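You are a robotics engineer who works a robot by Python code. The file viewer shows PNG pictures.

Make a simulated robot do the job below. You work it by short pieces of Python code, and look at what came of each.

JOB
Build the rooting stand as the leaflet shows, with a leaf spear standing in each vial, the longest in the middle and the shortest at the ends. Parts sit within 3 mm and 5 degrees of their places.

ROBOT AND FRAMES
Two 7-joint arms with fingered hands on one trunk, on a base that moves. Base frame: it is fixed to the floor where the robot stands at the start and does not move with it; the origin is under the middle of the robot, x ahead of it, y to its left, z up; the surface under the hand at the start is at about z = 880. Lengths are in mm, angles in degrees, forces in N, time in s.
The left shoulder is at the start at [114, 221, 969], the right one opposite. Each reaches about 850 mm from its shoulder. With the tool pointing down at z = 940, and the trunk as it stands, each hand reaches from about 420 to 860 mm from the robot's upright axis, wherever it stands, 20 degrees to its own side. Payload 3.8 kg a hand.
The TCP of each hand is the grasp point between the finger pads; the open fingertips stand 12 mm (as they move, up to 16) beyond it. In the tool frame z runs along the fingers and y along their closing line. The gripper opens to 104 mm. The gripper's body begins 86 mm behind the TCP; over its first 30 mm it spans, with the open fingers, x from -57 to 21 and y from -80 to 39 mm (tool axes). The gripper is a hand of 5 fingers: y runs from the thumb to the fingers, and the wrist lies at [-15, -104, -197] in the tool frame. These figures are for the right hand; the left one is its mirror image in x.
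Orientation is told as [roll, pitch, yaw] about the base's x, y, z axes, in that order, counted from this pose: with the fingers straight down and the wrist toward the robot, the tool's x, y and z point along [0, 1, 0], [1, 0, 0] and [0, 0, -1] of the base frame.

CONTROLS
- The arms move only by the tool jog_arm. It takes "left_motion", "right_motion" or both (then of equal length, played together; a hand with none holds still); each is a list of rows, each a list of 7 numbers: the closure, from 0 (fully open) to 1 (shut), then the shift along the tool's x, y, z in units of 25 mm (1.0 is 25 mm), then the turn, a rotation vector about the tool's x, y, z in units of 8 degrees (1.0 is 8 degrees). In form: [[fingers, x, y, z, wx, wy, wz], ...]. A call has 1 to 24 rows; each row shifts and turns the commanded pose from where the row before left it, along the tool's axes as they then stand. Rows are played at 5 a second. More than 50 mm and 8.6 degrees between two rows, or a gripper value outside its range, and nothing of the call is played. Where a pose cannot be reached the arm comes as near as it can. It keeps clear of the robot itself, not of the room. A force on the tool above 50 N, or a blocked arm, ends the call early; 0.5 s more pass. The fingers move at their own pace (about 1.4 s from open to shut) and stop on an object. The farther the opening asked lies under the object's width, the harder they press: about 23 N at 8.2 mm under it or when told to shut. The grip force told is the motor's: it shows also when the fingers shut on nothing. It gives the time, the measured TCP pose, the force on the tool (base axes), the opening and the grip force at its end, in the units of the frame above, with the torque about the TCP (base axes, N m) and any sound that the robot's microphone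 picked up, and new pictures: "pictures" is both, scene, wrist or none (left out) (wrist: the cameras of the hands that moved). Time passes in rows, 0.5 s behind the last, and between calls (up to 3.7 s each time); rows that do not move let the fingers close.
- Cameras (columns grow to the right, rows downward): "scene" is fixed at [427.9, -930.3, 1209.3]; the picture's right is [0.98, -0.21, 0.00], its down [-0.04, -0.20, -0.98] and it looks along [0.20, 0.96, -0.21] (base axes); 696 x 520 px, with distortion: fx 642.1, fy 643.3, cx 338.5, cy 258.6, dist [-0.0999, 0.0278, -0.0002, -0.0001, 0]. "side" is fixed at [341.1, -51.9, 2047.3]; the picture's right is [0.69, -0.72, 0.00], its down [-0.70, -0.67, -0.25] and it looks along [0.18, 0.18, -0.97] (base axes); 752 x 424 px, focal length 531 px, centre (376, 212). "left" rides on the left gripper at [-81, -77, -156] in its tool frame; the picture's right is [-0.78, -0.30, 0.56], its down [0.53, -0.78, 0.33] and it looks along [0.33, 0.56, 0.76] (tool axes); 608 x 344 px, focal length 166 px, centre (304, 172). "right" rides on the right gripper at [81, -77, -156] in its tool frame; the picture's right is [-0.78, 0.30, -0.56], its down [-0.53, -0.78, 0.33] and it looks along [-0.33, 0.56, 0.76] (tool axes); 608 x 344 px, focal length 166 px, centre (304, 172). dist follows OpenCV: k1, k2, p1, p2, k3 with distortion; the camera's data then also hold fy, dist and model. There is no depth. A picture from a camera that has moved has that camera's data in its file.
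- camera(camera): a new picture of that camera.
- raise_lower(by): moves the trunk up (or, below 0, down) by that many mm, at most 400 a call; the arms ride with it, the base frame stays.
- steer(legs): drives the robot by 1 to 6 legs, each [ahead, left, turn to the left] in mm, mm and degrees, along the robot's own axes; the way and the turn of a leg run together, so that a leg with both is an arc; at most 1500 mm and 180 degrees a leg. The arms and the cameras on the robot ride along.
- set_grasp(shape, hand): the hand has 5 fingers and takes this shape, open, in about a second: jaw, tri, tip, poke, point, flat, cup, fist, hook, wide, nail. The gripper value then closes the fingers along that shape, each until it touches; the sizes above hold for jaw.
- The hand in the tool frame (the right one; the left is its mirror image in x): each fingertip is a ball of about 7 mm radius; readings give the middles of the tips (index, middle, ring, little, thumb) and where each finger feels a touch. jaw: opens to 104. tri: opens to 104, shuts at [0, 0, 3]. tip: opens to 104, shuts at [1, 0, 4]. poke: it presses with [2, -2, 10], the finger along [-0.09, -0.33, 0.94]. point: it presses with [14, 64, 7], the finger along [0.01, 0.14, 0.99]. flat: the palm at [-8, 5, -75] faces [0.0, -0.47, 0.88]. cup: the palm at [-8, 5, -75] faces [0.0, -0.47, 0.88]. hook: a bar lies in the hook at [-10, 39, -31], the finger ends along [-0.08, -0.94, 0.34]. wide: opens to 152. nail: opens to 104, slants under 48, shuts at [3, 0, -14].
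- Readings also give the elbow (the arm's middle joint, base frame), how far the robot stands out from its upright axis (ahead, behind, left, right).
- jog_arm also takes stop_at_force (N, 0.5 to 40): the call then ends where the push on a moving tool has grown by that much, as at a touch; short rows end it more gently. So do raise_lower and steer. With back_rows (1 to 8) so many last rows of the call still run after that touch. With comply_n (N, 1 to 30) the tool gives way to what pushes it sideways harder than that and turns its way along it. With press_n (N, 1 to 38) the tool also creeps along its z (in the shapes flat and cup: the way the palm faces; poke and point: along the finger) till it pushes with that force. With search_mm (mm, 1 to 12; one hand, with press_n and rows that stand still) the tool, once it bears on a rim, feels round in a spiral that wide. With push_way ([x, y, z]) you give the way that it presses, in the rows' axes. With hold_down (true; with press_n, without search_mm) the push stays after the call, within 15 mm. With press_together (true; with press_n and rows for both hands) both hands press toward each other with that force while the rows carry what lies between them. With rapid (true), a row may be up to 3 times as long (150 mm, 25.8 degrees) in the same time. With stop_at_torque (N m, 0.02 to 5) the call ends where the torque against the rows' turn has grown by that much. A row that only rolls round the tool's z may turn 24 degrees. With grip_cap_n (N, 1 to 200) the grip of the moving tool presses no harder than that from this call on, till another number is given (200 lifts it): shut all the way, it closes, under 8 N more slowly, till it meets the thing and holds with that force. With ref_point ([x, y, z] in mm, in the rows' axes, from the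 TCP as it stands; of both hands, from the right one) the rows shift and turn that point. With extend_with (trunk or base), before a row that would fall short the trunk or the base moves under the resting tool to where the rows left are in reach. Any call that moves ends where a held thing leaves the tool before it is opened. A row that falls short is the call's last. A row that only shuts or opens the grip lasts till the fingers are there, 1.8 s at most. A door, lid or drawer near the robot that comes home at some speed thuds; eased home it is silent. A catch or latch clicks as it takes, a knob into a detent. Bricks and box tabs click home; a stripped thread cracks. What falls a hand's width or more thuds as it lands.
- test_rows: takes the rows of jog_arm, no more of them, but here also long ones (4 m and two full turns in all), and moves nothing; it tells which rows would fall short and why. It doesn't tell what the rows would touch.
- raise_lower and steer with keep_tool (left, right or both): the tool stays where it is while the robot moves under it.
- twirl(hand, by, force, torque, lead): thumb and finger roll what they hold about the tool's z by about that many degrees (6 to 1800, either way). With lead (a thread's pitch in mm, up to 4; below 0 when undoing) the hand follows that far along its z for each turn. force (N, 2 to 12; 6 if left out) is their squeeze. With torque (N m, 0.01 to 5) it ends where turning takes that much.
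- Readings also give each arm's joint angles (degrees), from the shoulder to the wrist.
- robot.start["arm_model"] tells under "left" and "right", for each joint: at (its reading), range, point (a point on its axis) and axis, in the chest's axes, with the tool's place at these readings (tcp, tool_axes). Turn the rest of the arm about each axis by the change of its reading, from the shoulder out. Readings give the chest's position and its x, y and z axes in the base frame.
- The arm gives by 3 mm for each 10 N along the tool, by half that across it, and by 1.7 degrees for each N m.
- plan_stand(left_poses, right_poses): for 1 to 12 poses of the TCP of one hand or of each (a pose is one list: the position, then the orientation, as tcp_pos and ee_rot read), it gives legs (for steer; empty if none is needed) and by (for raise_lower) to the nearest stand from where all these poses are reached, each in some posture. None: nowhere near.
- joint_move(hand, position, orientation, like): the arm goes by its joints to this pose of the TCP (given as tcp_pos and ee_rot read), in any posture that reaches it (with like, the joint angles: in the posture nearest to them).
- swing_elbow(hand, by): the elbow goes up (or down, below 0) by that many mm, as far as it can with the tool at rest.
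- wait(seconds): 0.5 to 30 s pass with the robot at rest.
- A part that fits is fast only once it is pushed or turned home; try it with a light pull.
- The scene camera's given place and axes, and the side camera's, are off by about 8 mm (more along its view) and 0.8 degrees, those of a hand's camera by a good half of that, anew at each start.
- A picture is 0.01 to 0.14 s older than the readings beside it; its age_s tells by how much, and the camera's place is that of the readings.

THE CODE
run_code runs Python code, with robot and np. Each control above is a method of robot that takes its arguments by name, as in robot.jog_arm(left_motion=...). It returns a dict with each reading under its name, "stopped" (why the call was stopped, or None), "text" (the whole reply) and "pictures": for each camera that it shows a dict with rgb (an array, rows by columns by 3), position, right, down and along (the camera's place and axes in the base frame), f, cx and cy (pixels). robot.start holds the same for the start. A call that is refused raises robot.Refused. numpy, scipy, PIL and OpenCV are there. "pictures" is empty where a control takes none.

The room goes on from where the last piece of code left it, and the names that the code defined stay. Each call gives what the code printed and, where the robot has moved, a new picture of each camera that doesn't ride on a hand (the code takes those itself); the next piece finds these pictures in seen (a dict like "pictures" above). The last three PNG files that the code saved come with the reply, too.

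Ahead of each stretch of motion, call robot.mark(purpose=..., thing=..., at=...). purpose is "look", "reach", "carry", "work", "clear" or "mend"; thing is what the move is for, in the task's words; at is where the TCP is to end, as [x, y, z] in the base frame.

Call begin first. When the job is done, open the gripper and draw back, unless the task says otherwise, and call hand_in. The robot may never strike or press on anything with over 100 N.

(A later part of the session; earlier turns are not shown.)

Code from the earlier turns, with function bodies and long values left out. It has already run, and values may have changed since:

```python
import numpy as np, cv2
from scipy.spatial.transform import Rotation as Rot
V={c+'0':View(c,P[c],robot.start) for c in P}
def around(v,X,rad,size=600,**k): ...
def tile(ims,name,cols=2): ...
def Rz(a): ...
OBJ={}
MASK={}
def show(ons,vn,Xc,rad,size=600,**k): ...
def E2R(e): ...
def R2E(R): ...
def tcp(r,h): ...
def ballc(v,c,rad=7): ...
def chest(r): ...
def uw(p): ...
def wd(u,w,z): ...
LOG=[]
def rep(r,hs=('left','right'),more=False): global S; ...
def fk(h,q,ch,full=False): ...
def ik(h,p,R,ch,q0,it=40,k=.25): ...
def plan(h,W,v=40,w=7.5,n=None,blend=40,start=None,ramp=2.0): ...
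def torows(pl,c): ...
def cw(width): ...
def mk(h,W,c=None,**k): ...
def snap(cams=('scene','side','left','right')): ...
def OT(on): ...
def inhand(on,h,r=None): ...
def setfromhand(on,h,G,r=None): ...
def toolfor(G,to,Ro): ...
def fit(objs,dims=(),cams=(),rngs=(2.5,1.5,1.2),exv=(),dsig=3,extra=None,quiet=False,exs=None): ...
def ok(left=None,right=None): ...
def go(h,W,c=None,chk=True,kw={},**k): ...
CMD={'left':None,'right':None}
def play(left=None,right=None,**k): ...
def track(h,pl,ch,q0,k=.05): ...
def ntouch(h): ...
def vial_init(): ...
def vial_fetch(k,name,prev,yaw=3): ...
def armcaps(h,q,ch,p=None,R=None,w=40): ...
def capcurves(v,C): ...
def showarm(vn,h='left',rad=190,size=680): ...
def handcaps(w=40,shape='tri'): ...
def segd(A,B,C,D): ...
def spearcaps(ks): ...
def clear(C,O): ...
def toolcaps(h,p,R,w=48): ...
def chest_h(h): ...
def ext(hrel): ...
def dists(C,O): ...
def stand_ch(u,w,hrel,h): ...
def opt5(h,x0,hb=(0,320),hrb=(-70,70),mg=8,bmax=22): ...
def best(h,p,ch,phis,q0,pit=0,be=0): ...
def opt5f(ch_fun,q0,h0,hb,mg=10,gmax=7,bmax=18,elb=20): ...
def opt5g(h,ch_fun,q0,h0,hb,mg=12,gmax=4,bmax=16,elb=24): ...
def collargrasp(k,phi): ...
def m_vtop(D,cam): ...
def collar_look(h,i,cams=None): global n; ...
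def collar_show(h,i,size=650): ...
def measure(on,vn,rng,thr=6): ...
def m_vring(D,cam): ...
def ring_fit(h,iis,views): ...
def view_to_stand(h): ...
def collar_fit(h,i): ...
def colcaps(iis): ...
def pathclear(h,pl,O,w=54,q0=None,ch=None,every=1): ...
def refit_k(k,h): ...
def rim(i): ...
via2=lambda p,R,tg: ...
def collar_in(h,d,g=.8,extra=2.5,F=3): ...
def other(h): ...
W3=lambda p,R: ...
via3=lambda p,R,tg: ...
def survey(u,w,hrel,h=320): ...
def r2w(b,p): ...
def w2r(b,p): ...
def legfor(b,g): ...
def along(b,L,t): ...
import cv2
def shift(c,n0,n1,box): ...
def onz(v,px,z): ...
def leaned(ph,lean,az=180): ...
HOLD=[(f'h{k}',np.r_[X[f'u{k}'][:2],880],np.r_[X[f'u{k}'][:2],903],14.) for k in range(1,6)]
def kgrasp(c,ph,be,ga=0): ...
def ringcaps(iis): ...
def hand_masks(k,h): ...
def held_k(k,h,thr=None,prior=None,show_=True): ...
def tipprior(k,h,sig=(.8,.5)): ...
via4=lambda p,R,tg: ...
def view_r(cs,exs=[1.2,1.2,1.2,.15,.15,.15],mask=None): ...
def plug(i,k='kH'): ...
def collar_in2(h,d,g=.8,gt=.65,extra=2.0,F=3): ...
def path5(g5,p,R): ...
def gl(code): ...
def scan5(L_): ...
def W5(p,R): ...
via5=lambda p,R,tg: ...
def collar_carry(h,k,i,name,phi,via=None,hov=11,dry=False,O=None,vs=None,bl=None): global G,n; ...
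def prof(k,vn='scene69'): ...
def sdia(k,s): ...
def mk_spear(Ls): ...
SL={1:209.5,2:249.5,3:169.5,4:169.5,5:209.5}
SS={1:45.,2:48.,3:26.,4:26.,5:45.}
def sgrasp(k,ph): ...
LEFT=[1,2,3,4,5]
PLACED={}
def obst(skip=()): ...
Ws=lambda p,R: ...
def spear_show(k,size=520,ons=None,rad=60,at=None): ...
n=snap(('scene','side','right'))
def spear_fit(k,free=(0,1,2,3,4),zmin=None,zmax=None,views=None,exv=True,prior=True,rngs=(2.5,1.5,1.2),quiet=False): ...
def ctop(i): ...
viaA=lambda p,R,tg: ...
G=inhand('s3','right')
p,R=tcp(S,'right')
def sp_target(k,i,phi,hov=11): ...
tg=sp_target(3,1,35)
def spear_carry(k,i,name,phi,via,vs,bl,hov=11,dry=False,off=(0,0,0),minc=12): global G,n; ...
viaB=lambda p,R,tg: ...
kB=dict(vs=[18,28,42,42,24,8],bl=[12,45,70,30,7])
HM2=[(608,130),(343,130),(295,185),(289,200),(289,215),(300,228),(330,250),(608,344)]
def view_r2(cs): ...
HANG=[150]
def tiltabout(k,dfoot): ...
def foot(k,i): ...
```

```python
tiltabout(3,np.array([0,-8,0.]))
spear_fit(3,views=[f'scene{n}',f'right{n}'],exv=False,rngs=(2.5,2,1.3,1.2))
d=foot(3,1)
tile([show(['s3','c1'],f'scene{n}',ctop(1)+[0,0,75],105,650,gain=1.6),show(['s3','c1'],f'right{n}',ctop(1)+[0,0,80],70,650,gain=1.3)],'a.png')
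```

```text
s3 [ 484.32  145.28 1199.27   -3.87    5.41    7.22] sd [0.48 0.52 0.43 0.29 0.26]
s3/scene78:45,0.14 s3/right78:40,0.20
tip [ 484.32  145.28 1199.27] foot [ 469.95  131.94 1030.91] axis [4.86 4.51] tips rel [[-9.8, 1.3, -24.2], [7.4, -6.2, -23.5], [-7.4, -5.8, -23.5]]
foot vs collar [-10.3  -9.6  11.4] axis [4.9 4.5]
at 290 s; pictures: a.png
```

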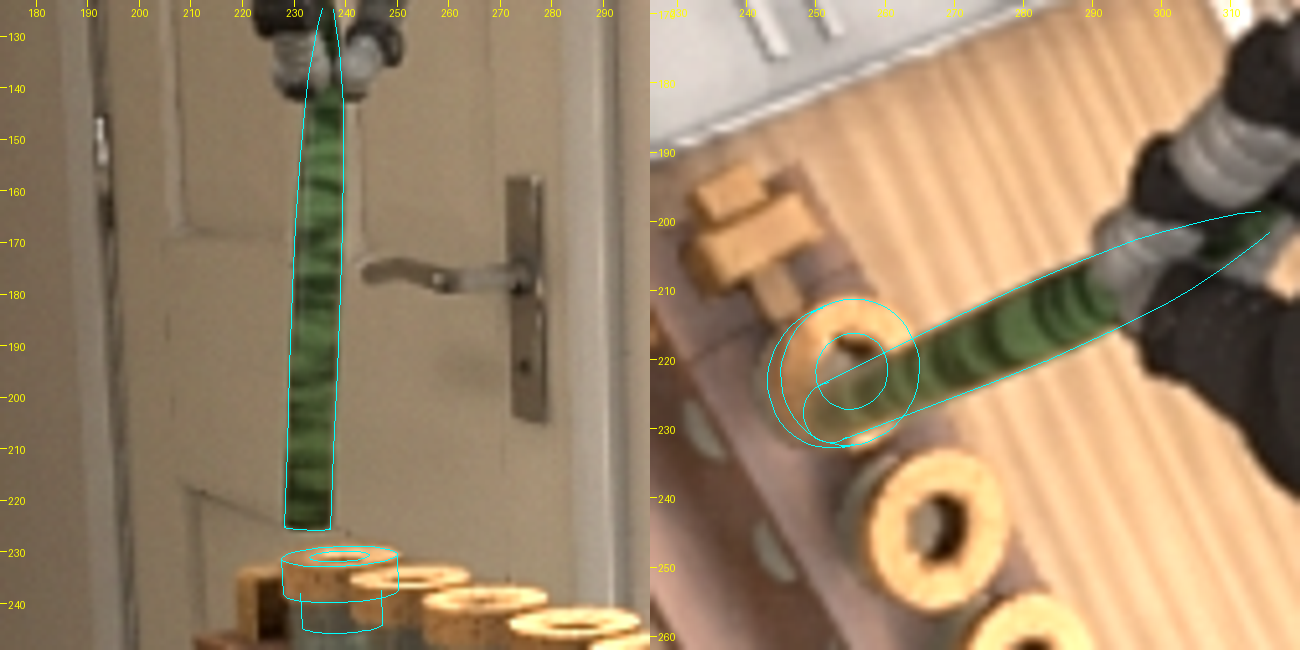

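```python
def spear_align(k,i,hov=7,gt=1.0,gp=1.0,w=2.2):
    global G,n
    on=f's{k}'; G=inhand(on,'right'); p,R=tcp(S,'right'); Rk,tk=OT(on); f_=tk-Rk[:,2]*SL[k]
    Rc=Rot.from_rotvec(np.cross(Rk[:,2],[0,0,1.])*gt).as_matrix(); ft=ctop(i)+[0,0,hov]; ft[:2]=f_[:2]+gp*(ft[:2]-f_[:2])
    p1=ft+Rc@(p-f_); print('tcp shift',p1-p)
    go('right',[(p1,Rc@R)],v=3,w=w,ramp=1.5,kw=dict(more=True))
    n=snap(('scene','side','right')); setfromhand(on,'right',G)
def spear_meas(k,i,cs,rngs=(2.5,1.6,1.2)):
    HANG[0]=SL[k]-SS[k]+8; view_r2(cs); spear_fit(k,views=[f'scene{n}',f'right{n}'],exv=False,rngs=rngs); d=foot(k,i)
    c_=ctop(i)+[0,0,(SL[k]-SS[k])/2]
    tile([show([f's{k}',f'c{i}'],f'scene{n}',c_,(SL[k]-SS[k])*.7,650,gain=1.6),show([f's{k}',f'c{i}'],f'right{n}',c_,75,650,gain=1.3)],'a.png'); return d
spear_align(3,1,hov=8)
d=spear_meas(3,1,[1,2,3,4])
```

```text
tcp shift [-2.2  -2.   -2.96]
t 291.5 stopped: None
  right [477.2, 138.0, 1175.4] [-2.2, -6.4, 56.3] F [0.7, 0.1, -0.7] T [0.0, -0.01, -0.01] w 0.0 g 7.4 q [72, 16, -47, 62, 16, -88, 52]
   tips [[7.9, -1.3, 2.3], [-10.0, 4.4, 2.8], [-25.2, -3.9, -65.9], [-37.2, -5.0, -70.8], [1.4, -4.9, 1.4]]
  > right_touch: [-, [-4.7, 4.4, 2.6], -, -, [1.1, -0.8, 2.6]]
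  > right joints allow a turn about the tool's z of: [40.0, -90.0]
snap 79
right79 [ 0.63  0.95  0.61 -0.02  0.04 -0.06]
top_/right79:23,0.08 b_/right79:22,0.06 c1_/right79:10,0.07 c2_/right79:24,0.17 c3_/right79:24,0.18 c4_/right79:24,0.29
s3 [ 480.14  142.73 1197.19   -1.02    0.42    7.38] sd [0.48 0.47 0.45 0.23 0.25]
s3/scene79:44,0.12 s3/right79:42,0.16
tip [ 480.14  142.73 1197.19] foot [ 479.3   139.56 1027.73] axis [0.28 1.07] tips rel [[-9.9, 0.5, -24.6], [7.3, -7.0, -23.8], [-7.5, -6.5, -24.0]]
foot vs collar [-1.  -2.   8.3] axis [0.3 1.1]
at 292 s; pictures: scene, side, a.png
```

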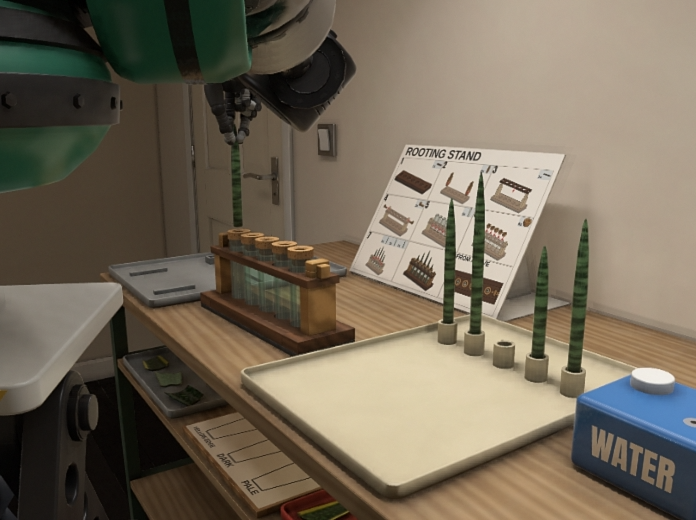

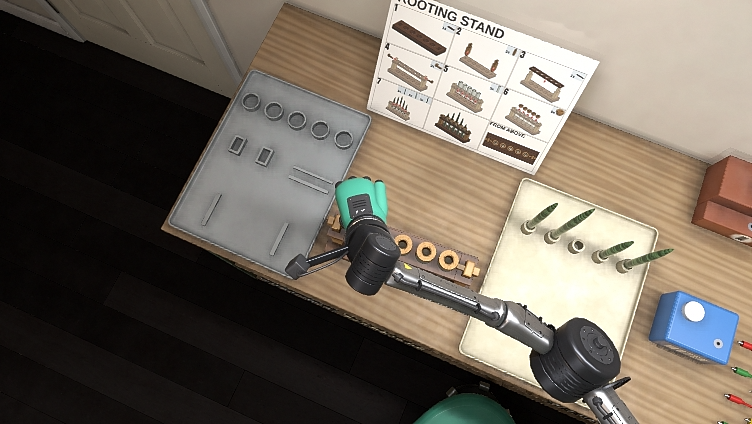

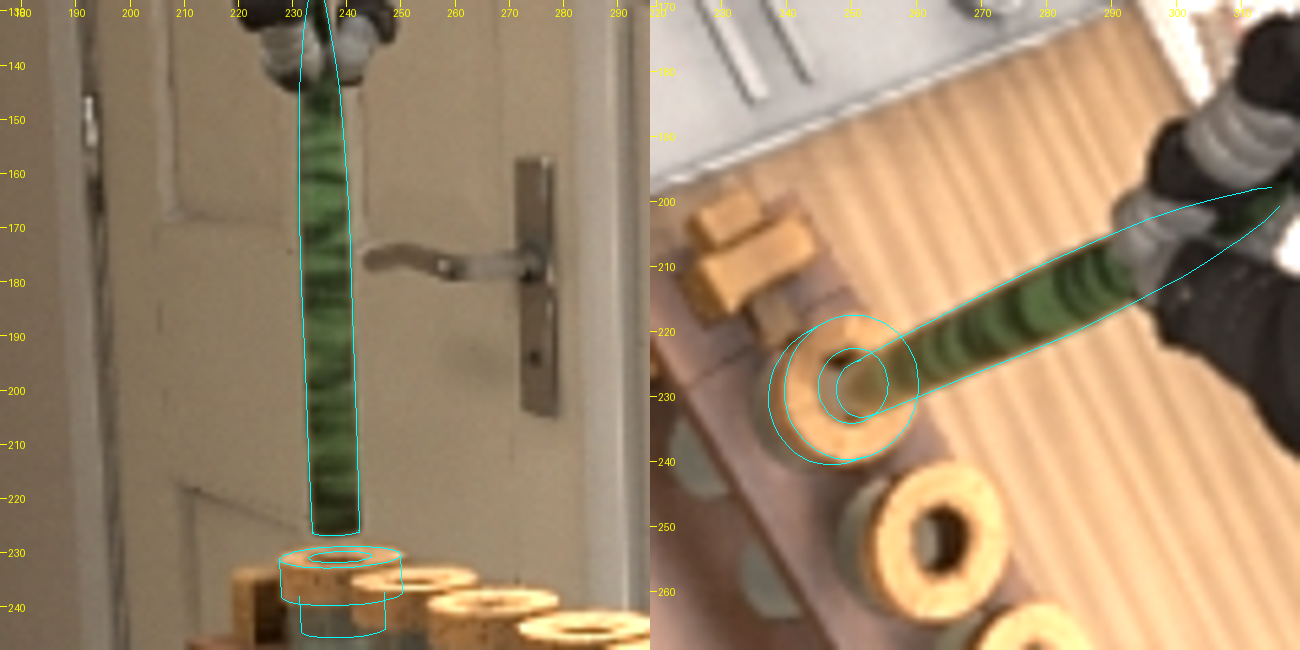

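```python
ZF=889.5
def spear_in(k,i,gp=.9,gt=.9,F=2.5,extra=3.5):
    global G,n
    on=f's{k}'; G=inhand(on,'right'); p,R=tcp(S,'right'); Rk,tk=OT(on); f_=tk-Rk[:,2]*SL[k]; c_=ctop(i)
    Rc=Rot.from_rotvec(np.cross(Rk[:,2],[0,0,1.])*gt).as_matrix(); ft=np.r_[f_[:2]+gp*(c_[:2]-f_[:2]),min(f_[2]-1,c_[2]+5)]
    p1=ft+Rc@(p-f_); R1=Rc@R; zs=p1[2]-(ft[2]-ZF); print('shift',p1-p,'rim at tcp z',round(p1[2]-ft[2]+c_[2],1),'floor at',round(zs,1))
    W=[(p1,R1),(p1-[0,0,14],R1),(np.r_[p1[:2],zs+8],R1),(np.r_[p1[:2],zs-extra],R1)]
    go('right',W,v=[2,4,14,4],w=.8,blend=[.5,2,2],ramp=1,kw=dict(stop_at_force=F,more=True))
    n=snap(('scene','side','right')); setfromhand(on,'right',G); print('foot z by hand',(OT(on)[1]-OT(on)[0][:,2]*SL[k]))
    tile([show([on,f'c{i}'],f'scene{n}',c_+[0,0,-25],125,650,gain=1.6),around(V[f'right{n}'],c_+[0,0,15],60,650,gain=1.3)],'a.png')
spear_in(3,1)
```

```text
shift [ 0.23 -0.67 -3.32] rim at tcp z 1167.1 floor at 1037.1
t 298.3 stopped: stopped in row 18 (right hand): the force on the tool changed by as much as was asked; the commanded pose now lies on the row's line, as far along as the tool got
  right [477.4, 138.7, 1038.8] [-1.9, -7.3, 56.2] F [-1.1, 0.7, 0.7] T [-0.02, -0.02, 0.03] w 0.0 g 8.3 q [59, 16, -49, 60, 10, -76, 59]
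   tips [[7.9, -1.3, 2.3], [-10.1, 2.7, 0.8], [-25.2, -3.9, -65.9], [-37.2, -5.0, -70.8], [-1.4, -2.4, 0.6]]
  > right joints allow a turn about the tool's z of: [40.0, -90.0]
  > stopped in row 18 (right hand): the force on the tool changed by as much as was asked; the commanded pose now lies on the row's line, as far along as the tool got
snap 80
foot z by hand [480.16 142.61 891.18]
at 298 s; pictures: scene, side, a.png
```

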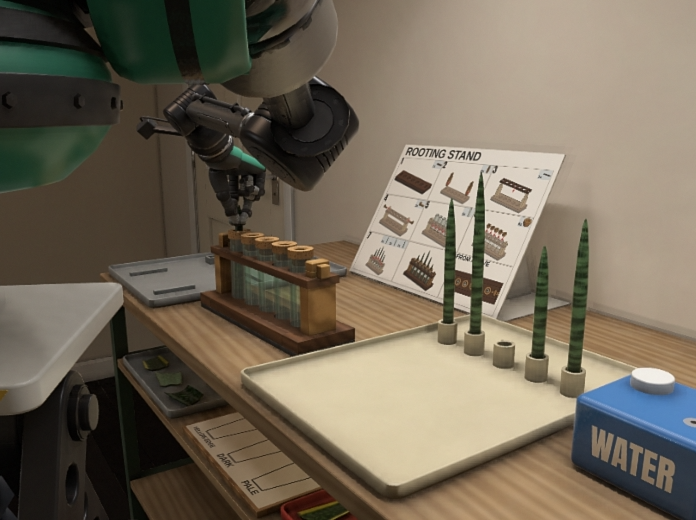

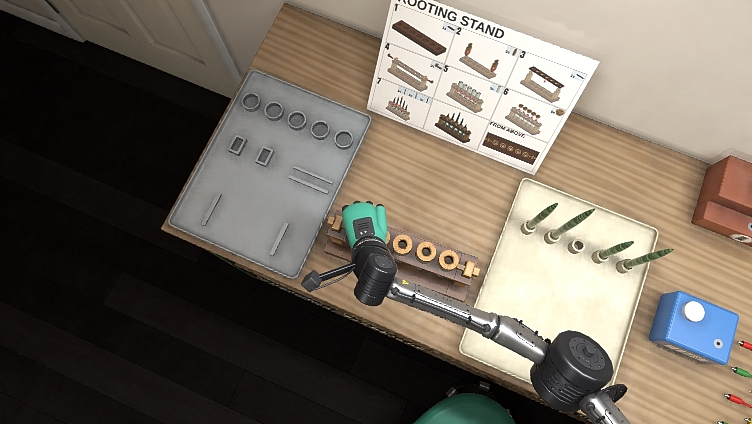

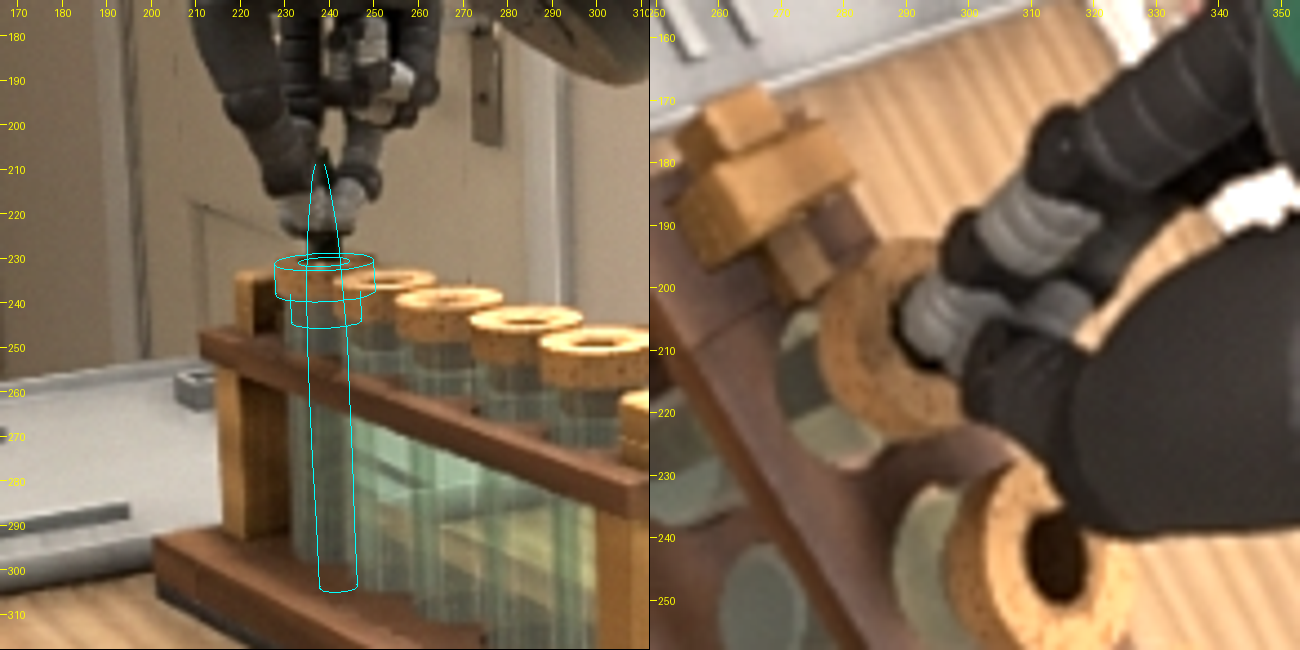

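```python
p,R=tcp(S,'right'); print(R.T@(np.r_[ctop(1)[:2],p[2]-2]-p))
tile([around(V[f'scene{n}'],p+[0,0,5],42,700,gain=2.6,gamma=.8),around(V[f'right{n}'],p+[0,0,5],42,700,gain=2.0,gamma=.8)],'a.png')
```

```text
[-0.71  3.71  2.52]
at 298 s; pictures: a.png
```

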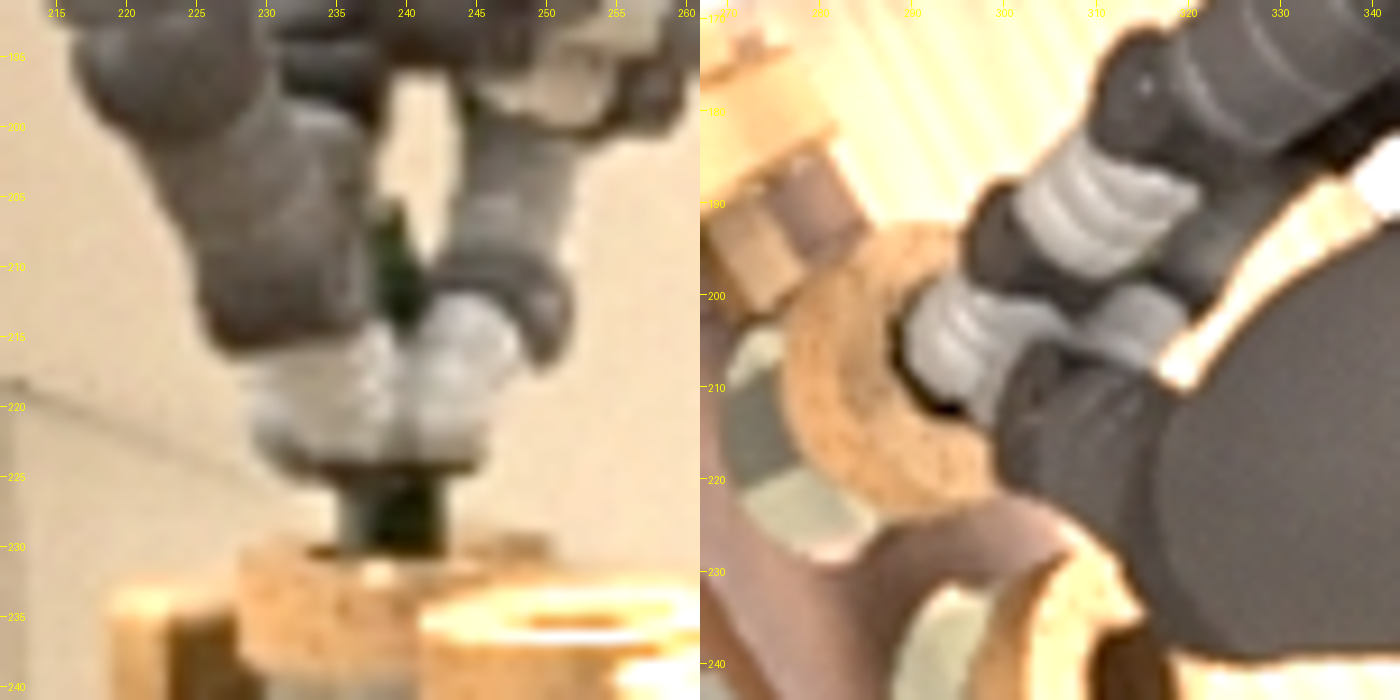

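```python
p,R=tcp(S,'right'); yh=R[:,1]*[1,1,0]
robot.mark(purpose='clear',thing='short leaf spear at the left end',at=(p+[0,0,42]).tolist())
rows=mk('right',[(p-1.5*yh+[0,0,6],R),(p-2*yh+[0,0,42],R)],c=1.0,v=[5,13],blend=3,ramp=1)
play(right=rows,more=True)
n=snap(('scene','side','right'))
tile([around(V[f'scene{n}'],ctop(1)+[0,0,25],60,600,gain=2.0,gamma=.8),around(V[f'right{n}'],ctop(1)+[0,0,25],60,600,gain=1.5,gamma=.8)],'a.png')
```

```text
t 300.0 stopped: None
  right [476.0, 135.5, 1081.5] [-1.6, -7.3, 56.4] F [0.5, -1.1, 0.4] T [0.0, 0.01, 0.01] w 0.0 g 8.3 q [62, 17, -47, 64, 11, -81, 57]
   tips [[7.8, 0.3, 3.3], [-9.3, 1.9, 1.7], [-25.2, -3.9, -65.9], [-37.2, -5.0, -70.8], [-0.4, -1.1, -0.3]]
  > right_touch: [[4.1, 12.7, -12.6], -, -, -, -]
  > right joints allow a turn about the tool's z of: [40.0, -90.0]
snap 81
at 300 s; pictures: scene, side, a.png
```

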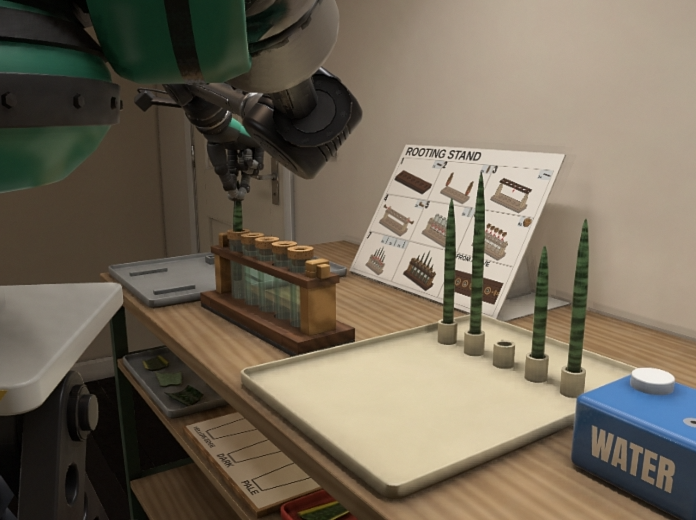

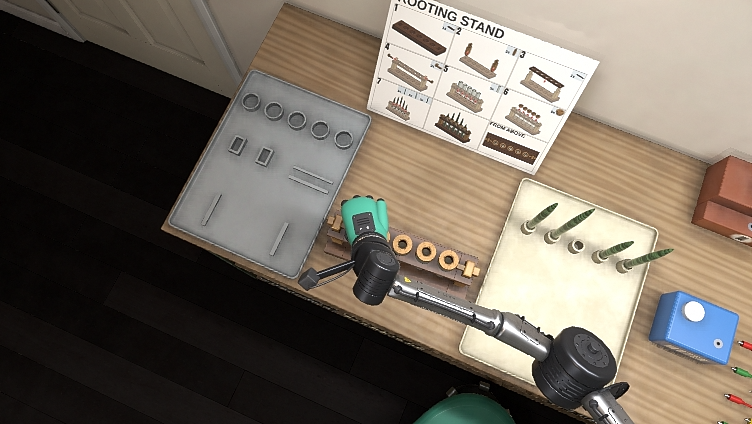

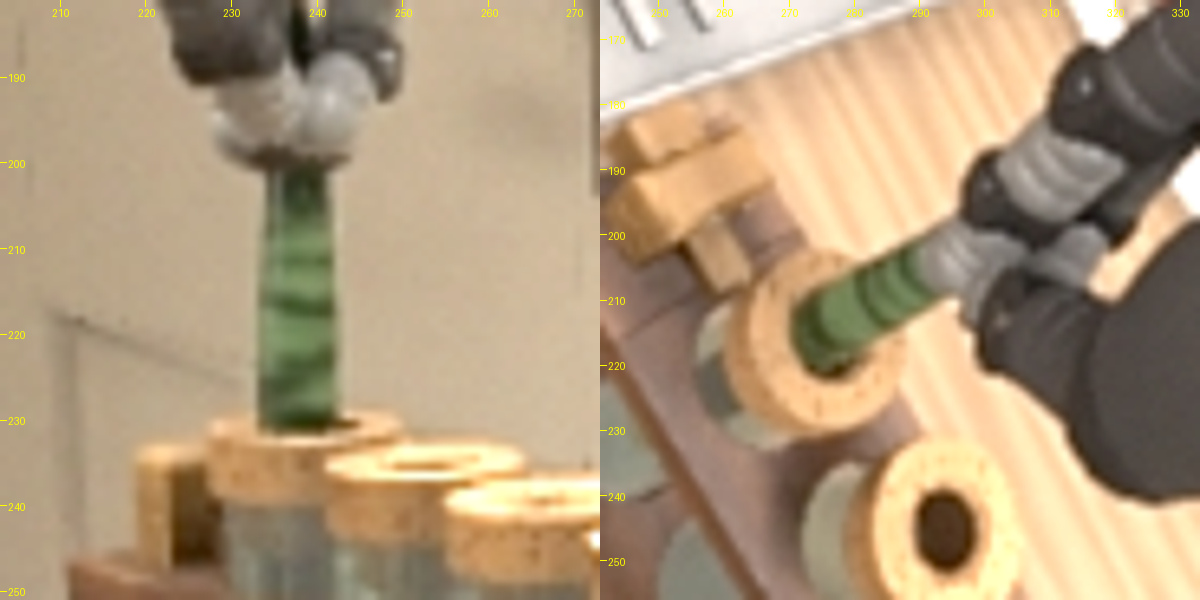

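```python
p,R=tcp(S,'right'); OBJ['s3']['pose']=np.r_[ctop(1)[:2]+[-.5,1],1103,0,0,0]
HANG[0]=60; view_r2([2,3,4])
o=OBJ['s3']; o['views']=[f'scene{n}',f'right{n}']; o['free']=[0,1,3,4]
o['keep']=lambda P,vn:((P[:,2]<-38)&(P[:,2]>-80)) if 'scene' in vn else ((P[:,2]<-42)&(P[:,2]>-76))
MASK[('s3',f'scene{n}')]=[]; MASK[('s3',f'right{n}')]=[]
fit(['s3'],rngs=(2.5,1.6,1.2)); Rk,tk=OT('s3')
for z in (1103,1080,1019,935): q_=tk-Rk[:,2]*(1103-z); print(z,'vs hole',(q_-ctop(1))[:2].round(1),'tool',(R.T@(q_-p)).round(1))
tile([show(['s3','c1'],f'scene{n}',ctop(1)+[0,0,-5],115,700,gain=2.0,gamma=.8),show(['s3','c1'],f'right{n}',ctop(1)+[0,0,25],60,700,gain=1.5,gamma=.8)],'a.png')
```

```text
right81 [ 1.04  0.39  0.94 -0.02  0.06  0.1 ]
top_/right81:20,0.08 b_/right81:19,0.03 c2_/right81:24,0.18 c3_/right81:24,0.17 c4_/right81:24,0.30
s3 [ 482.37  146.6  1103.     -2.23    2.74    0.  ] sd [2.27 1.9  1.8  2.  ]
s3/scene81:10,0.20 s3/right81:10,0.07
1103 vs hole [2.1 5. ] tool [  0.3  15.4 -19.7]
1080 vs hole [1.  4.1] tool [ 1.3 11.1  2.9]
1019 vs hole [-1.9  1.8] tool [ 4.1 -0.2 62.7]
935 vs hole [-5.9 -1.5] tool [  8.  -15.7 145.2]
at 300 s; pictures: a.png
```

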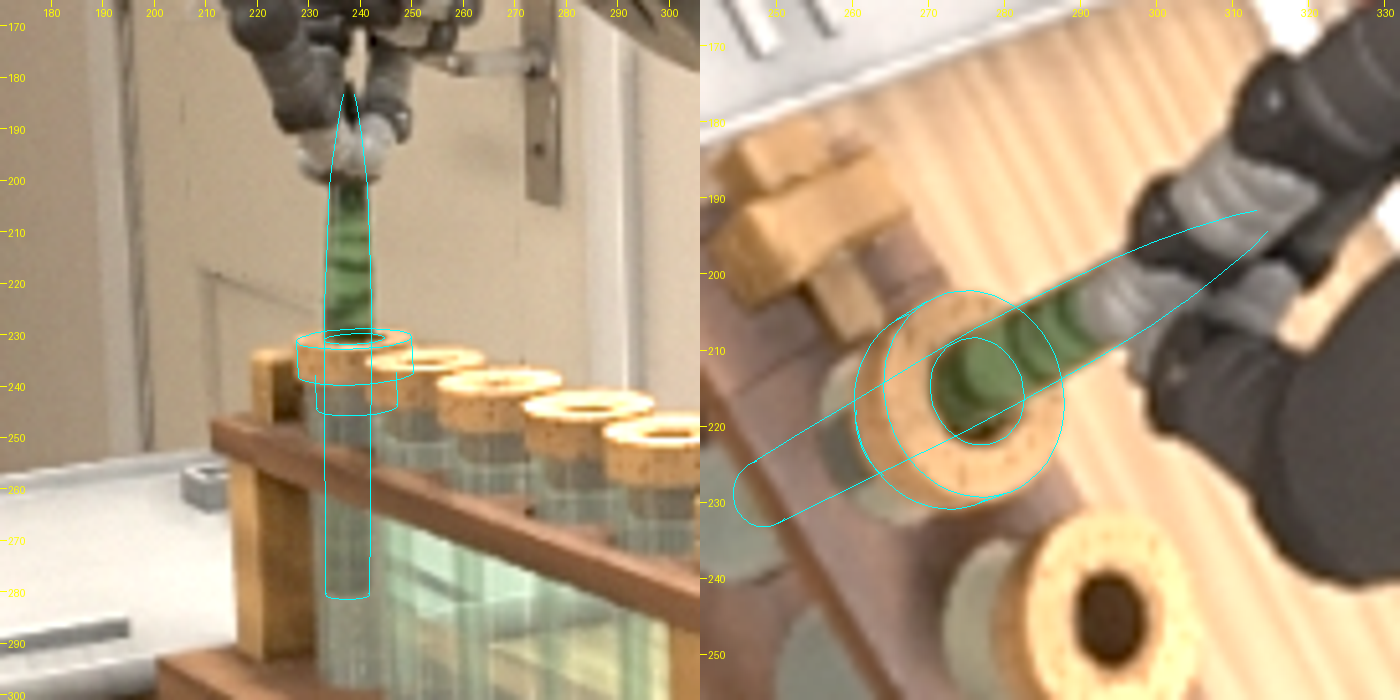

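```python
p,R=tcp(S,'right'); Rk,tk=OT('s3'); g_=tk-Rk[:,2]*25
Rc=Rot.from_rotvec(np.cross(Rk[:,2],[0,0,1.])*.85).as_matrix(); g1=np.r_[g_[:2]+.9*(ctop(1)[:2]-g_[:2]),g_[2]]
p1=g1+Rc@(p-g_); R1=Rc@R; print(p1-p,R2E(R1))
robot.mark(purpose='mend',thing='short leaf spear that stuck between two fingers',at=[p1[0],p1[1],1040.])
go('right',[(p1-[0,0,14],R1),(np.r_[p1[:2],1046],R1),(np.r_[p1[:2],1039.5],R1)],v=[5,8,3],w=1.2,blend=2,ramp=1,kw=dict(stop_at_force=2,more=True))
n=snap(('scene','side','right'))
OBJ['s3']['pose']=np.r_[ctop(1)[:2],1061,0,0,0]
tile([show(['s3','c1'],f'scene{n}',ctop(1)+[0,0,-25],115,700,gain=2.0,gamma=.8),around(V[f'scene{n}'],ctop(1)+[0,0,-25],115,700,gain=2.2,gamma=.8)],'a.png')
```

```text
[-0.93 -3.75 -0.55] [ -2.5  -10.17  56.54]
t 302.4 stopped: None
  right [474.2, 131.9, 1038.9] [-2.8, -10.0, 56.4] F [-0.3, 0.0, 0.5] T [0.05, -0.02, -0.01] w 0.0 g 8.0 q [57, 17, -49, 64, 6, -77, 61]
   tips [[7.8, 0.3, 3.3], [-9.3, 1.9, 1.7], [-25.2, -3.9, -65.9], [-37.2, -5.0, -70.8], [-0.4, -1.1, -0.3]]
  > right_touch: [[3.9, 12.0, -11.8], [-1.7, 15.5, -6.2], -, -, -]
  > right joints allow a turn about the tool's z of: [40.0, -90.0]
snap 82
at 302 s; pictures: scene, side, a.png
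```

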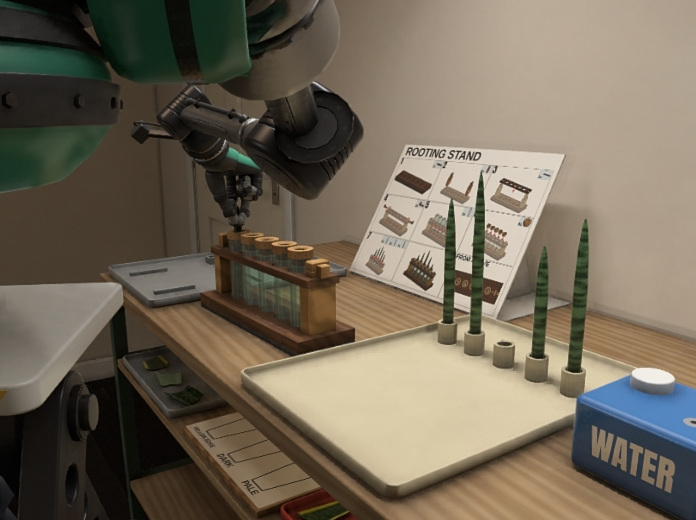

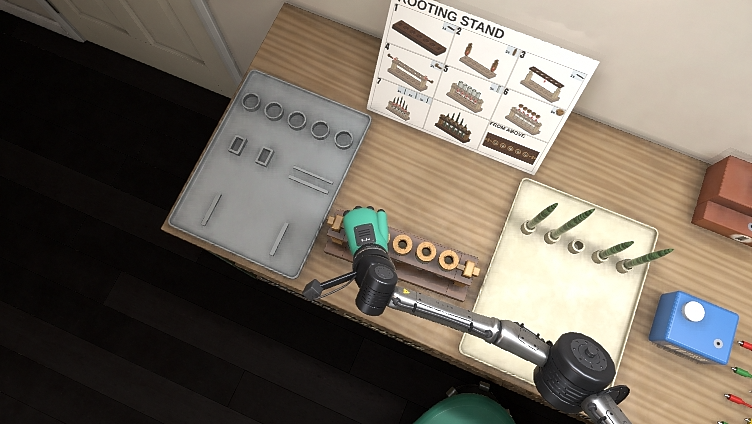

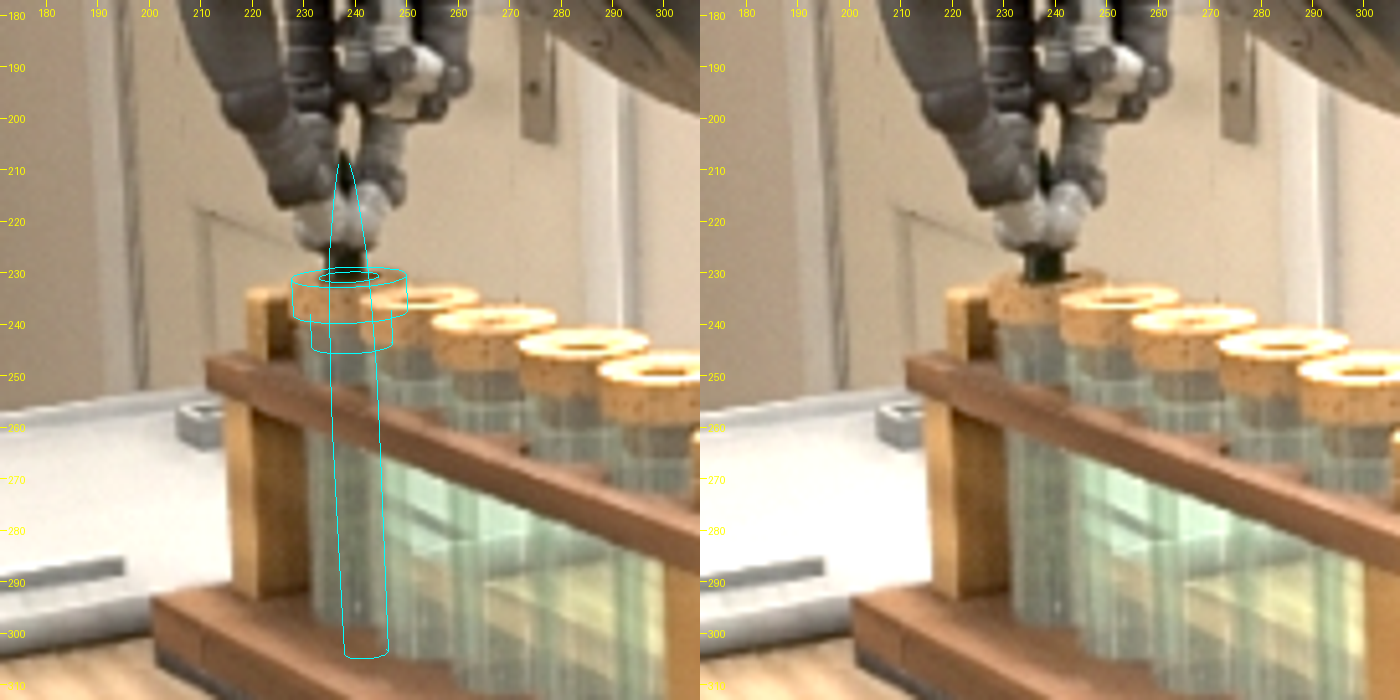

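```python
p,R=tcp(S,'right'); yh=R[:,1]*[1,1,0]; yh/=np.linalg.norm(yh)
robot.mark(purpose='clear',thing='short leaf spear at the left end',at=(p-22*yh+[0,0,4]).tolist())
go('right',[(p-22*yh+[0,0,4],R)],c=1.0,v=4,ramp=1,kw=dict(stop_at_force=3,more=True))
n=snap(('scene','side','right'))
tile([show(['s3','c1'],f'scene{n}',ctop(1)+[0,0,-25],115,700,gain=2.0,gamma=.8),show(['s3','c1'],f'right{n}',ctop(1)+[0,0,15],60,700,gain=1.6,gamma=.8)],'a.png')
```

```text
t 304.2 stopped: None
  right [463.3, 114.3, 1043.6] [-2.8, -10.0, 56.4] F [0.2, -0.8, 0.5] T [-0.04, 0.04, 0.01] w 0.0 g 7.4 q [55, 18, -49, 71, 6, -81, 62]
   tips [[7.8, 0.3, 3.3], [-9.3, 1.9, 1.7], [-25.2, -3.9, -65.9], [-37.2, -5.0, -70.8], [-0.4, -1.1, -0.3]]
  > right joints allow a turn about the tool's z of: [50.0, -110.0]
snap 83
at 304 s; pictures: scene, side, a.png
```

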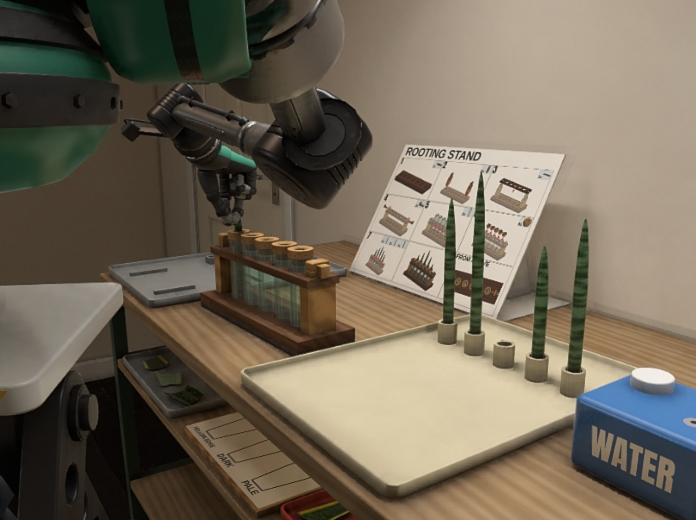

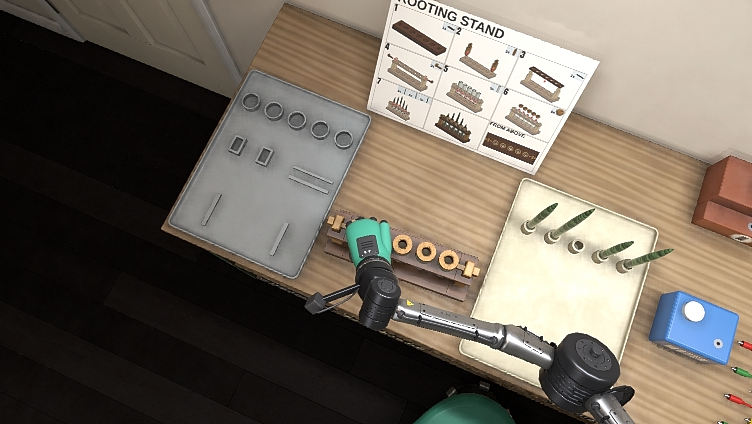

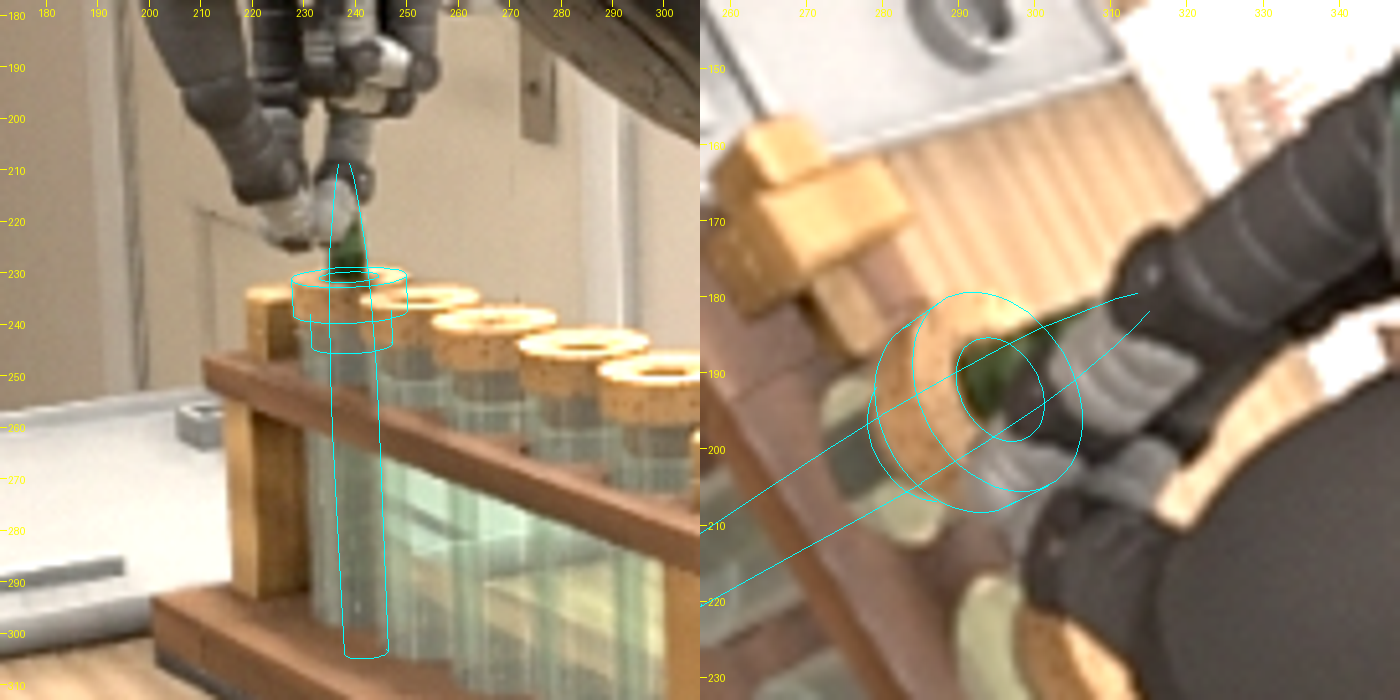

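```python
PLACED[1]=3; ZF=891.5; SS={1:58.,2:62.,3:26.,4:27.,5:58.}
def sgrasp(k,ph):
    R=E2R([0,-1,21+ph]); Rk,tk=OT(f's{k}'); r_=sdia(k,SS[k])/2+5.8; yo=-.5+(r_-np.sqrt(r_**2-8.6**2))/2
    return (tk-Rk[:,2]*SS[k]-R@[0.3,yo,3.5],R)
gs=sgrasp(5,28); p,R=tcp(S,'right'); print(gs[0],LEFT)
Wf=[(p+wd(-3,-8,40),R),(wd(560,-260,1100),gs[1]),(wd(600,-500,1112),gs[1]),(np.r_[(gs[0]+wd(-25,0,0))[:2],1140],gs[1]),(np.r_[gs[0][:2],1122],gs[1]),(gs[0]+[0,0,20],gs[1]),gs]
kf=dict(v=[24,46,46,38,24,24,10],blend=[18,80,50,20,12,5])
pl=plan('right',Wf,start=CMD['right'],**kf); q=pathclear('right',pl,obst(),w=36); print(len(pl[0]),np.round(q))
```

```text
[ 839.93 -309.05 1042.24] [1, 2, 4, 5]
([463, 115, 1043], np.float64(0.0), 34, -5.4, 'fing', 'p1')
([463, 114, 1048], np.float64(0.0), 34, -4.3, 'tip', 'p1')
([463, 110, 1065], np.float64(0.0), 31, -0.4, 'tip', 'p1')
([472, 98, 1084], np.float64(0.0), 28, 17.0, 'tip', 'p1')
([503, 67, 1088], np.float64(0.0), 25, 50.4, 'tip', 'p1')
([534, 37, 1091], np.float64(0.0), 22, 58.8, 'tip', 'c4')
([566, 6, 1095], np.float64(0.0), 21, 62.6, 'tip', 'c5')
([596, -26, 1098], np.float64(0.0), 21, 67.2, 'tip', 'c5')
([623, -60, 1101], np.float64(0.0), 22, 82.5, 'tip', 'ten-1')
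([648, -97, 1103], np.float64(0.0), 26, 70.2, 'curl', 't1')
([670, -134, 1105], np.float64(0.0), 21, 54.3, 'curl', 't2')
([693, -172, 1107], np.float64(0.0), 17, 41.0, 'curl', 't2')
([715, -210, 1110], np.float64(0.0), 14, 36.2, 'fing', 't2')
([739, -245, 1114], np.float64(0.0), 13, 49.6, 'fing', 't2')
([763, -271, 1121], np.float64(0.0), 13, 57.6, 'tip', 't4')
([789, -294, 1130], np.float64(0.0), 16, 36.8, 'tip', 't5')
([816, -314, 1136], np.float64(0.0), 19, 24.5, 'tip', 't5')
([835, -311, 1125], np.float64(0.0), 24, 19.6, 'tip', 't5')
([840, -309, 1104], np.float64(0.0), 25, 12.7, 'tip', 't5')
([840, -309, 1081], np.float64(0.0), 26, 12.5, 'tip', 't5')
([840, -309, 1061], np.float64(0.0), 26, 9.1, 'tip', 't5')
([840, -309, 1052], np.float64(0.0), 27, 9.2, 'tip', 't5')
([840, -309, 1045], np.float64(0.0), 27, 9.2, 'tip', 't5')
([840, -309, 1042], np.float64(0.0), 27, 9.2, 'tip', 't5')
24 [-34.  35.  56. 117.  44. -74.  12.]
at 304 s; pictures: none, as the robot has not moved
```

```python
for z1,z2,u1 in [(1080,1085,560),(1070,1080,560),(1080,1095,590),(1075,1100,540)]:
    Wf=[(p+wd(-3,-8,40),R),(wd(u1,-270,z1),gs[1]),(wd(600,-480,z2),gs[1]),(np.r_[(gs[0]+wd(-32,0,0))[:2],1142],gs[1]),(np.r_[gs[0][:2],1124],gs[1]),(gs[0]+[0,0,20],gs[1]),gs]
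    pl=plan('right',Wf,start=CMD['right'],**kf); tr=track('right',pl,chest(S),S['right_joint angles'])
    print(z1,z2,u1,len(tr),[tr[j][0][:3] for j in range(6,len(tr),3)],tr[-1])
```

```text
1080 1085 560 24 [[42, 43, -36], [18, 69, -18], [17, 123, -43], [21, 143, -59], [20, 138, -63], [31, 127, -72]] ([32, 125, -74, 117, 54, -19, 71], np.float64(0.0))
1070 1080 560 24 [[41, 43, -36], [17, 69, -19], [15, 123, -43], [19, 144, -58], [20, 138, -63], [31, 127, -72]] ([32, 125, -74, 117, 54, -19, 71], np.float64(0.0))
1080 1095 590 24 [[44, 42, -36], [22, 67, -20], [18, 122, -41], [24, 142, -59], [22, 137, -64], [31, 127, -72]] ([33, 125, -74, 117, 54, -19, 70], np.float64(0.0))
1075 1100 540 24 [[41, 42, -36], [17, 69, -18], [18, 124, -42], [24, 143, -59], [23, 137, -64], [32, 127, -72]] ([33, 125, -74, 117, 54, -19, 70], np.float64(0.0))
at 304 s; pictures: none, as the robot has not moved
```

```python
Wf=[(p+wd(-3,-8,42),R),(wd(580,-270,1080),gs[1]),(wd(600,-490,1096),gs[1]),(np.r_[(gs[0]+wd(-32,0,0))[:2],1143],gs[1]),(np.r_[gs[0][:2],1125],gs[1]),(gs[0]+[0,0,20],gs[1]),gs]
pl=plan('right',Wf,start=CMD['right'],n=24,**kf); O_=obst()
print([(round(float(clear(toolcaps('right',a,b_,36),O_)[0])),clear(toolcaps('right',a,b_,36),O_)[2]) for a,b_ in zip(pl[0],pl[1])][3:])
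rows=torows(pl,cw(34))
for j in range(3): rows[j][0]=1.0
ok(right=rows)
robot.mark(purpose='reach',thing='medium leaf spear for the second vial',at=gs[0].tolist())
play(right=rows,more=True)
n=snap(('scene','side','right')); spear_show(5,rad=70); print(gs[0]-tcp(S,'right')[0],uw(S['right_elbow']))
OBJ['p1']=dict(OBJ['s3'])
tile([show(['p1','c1'],f'{c}{n}',ctop(1)+[0,0,-15],110,600,gain=1.8,gamma=.8) for c in ('scene','side')],'b.png')
```

```text
[(15, 'p1'), (44, 'p1'), (51, 'c4'), (50, 'c4'), (50, 'c5'), (65, 'ten-1'), (58, 't1'), (44, 't1'), (32, 't2'), (28, 't2'), (38, 't2'), (54, 't4'), (49, 't5'), (30, 't5'), (24, 't5'), (20, 't5'), (12, 't5'), (12, 't5'), (9, 't5'), (9, 't5'), (9, 't5'), (9, 't5')]
t 309.6 stopped: None
  right [839.7, -310.6, 1040.9] [0.0, -1.2, 49.0] F [0.0, -0.7, -0.1] T [-0.01, 0.02, -0.01] w 33.0 g 0.1 q [39, 124, -78, 117, 55, -21, 66]
   tips [[9.4, 24.1, 4.0], [-9.2, 23.9, 4.1], [-24.7, -6.8, -54.7], [-36.2, -8.1, -61.0], [-0.5, -25.4, 2.8]]
  > right joints allow a turn about the tool's z of: [140.0, -10.0]
snap 84
[0.23 1.55 1.34] [ 406.67 -845.6  1441.8 ]
at 310 s; pictures: scene, side, a.png, b.png
```

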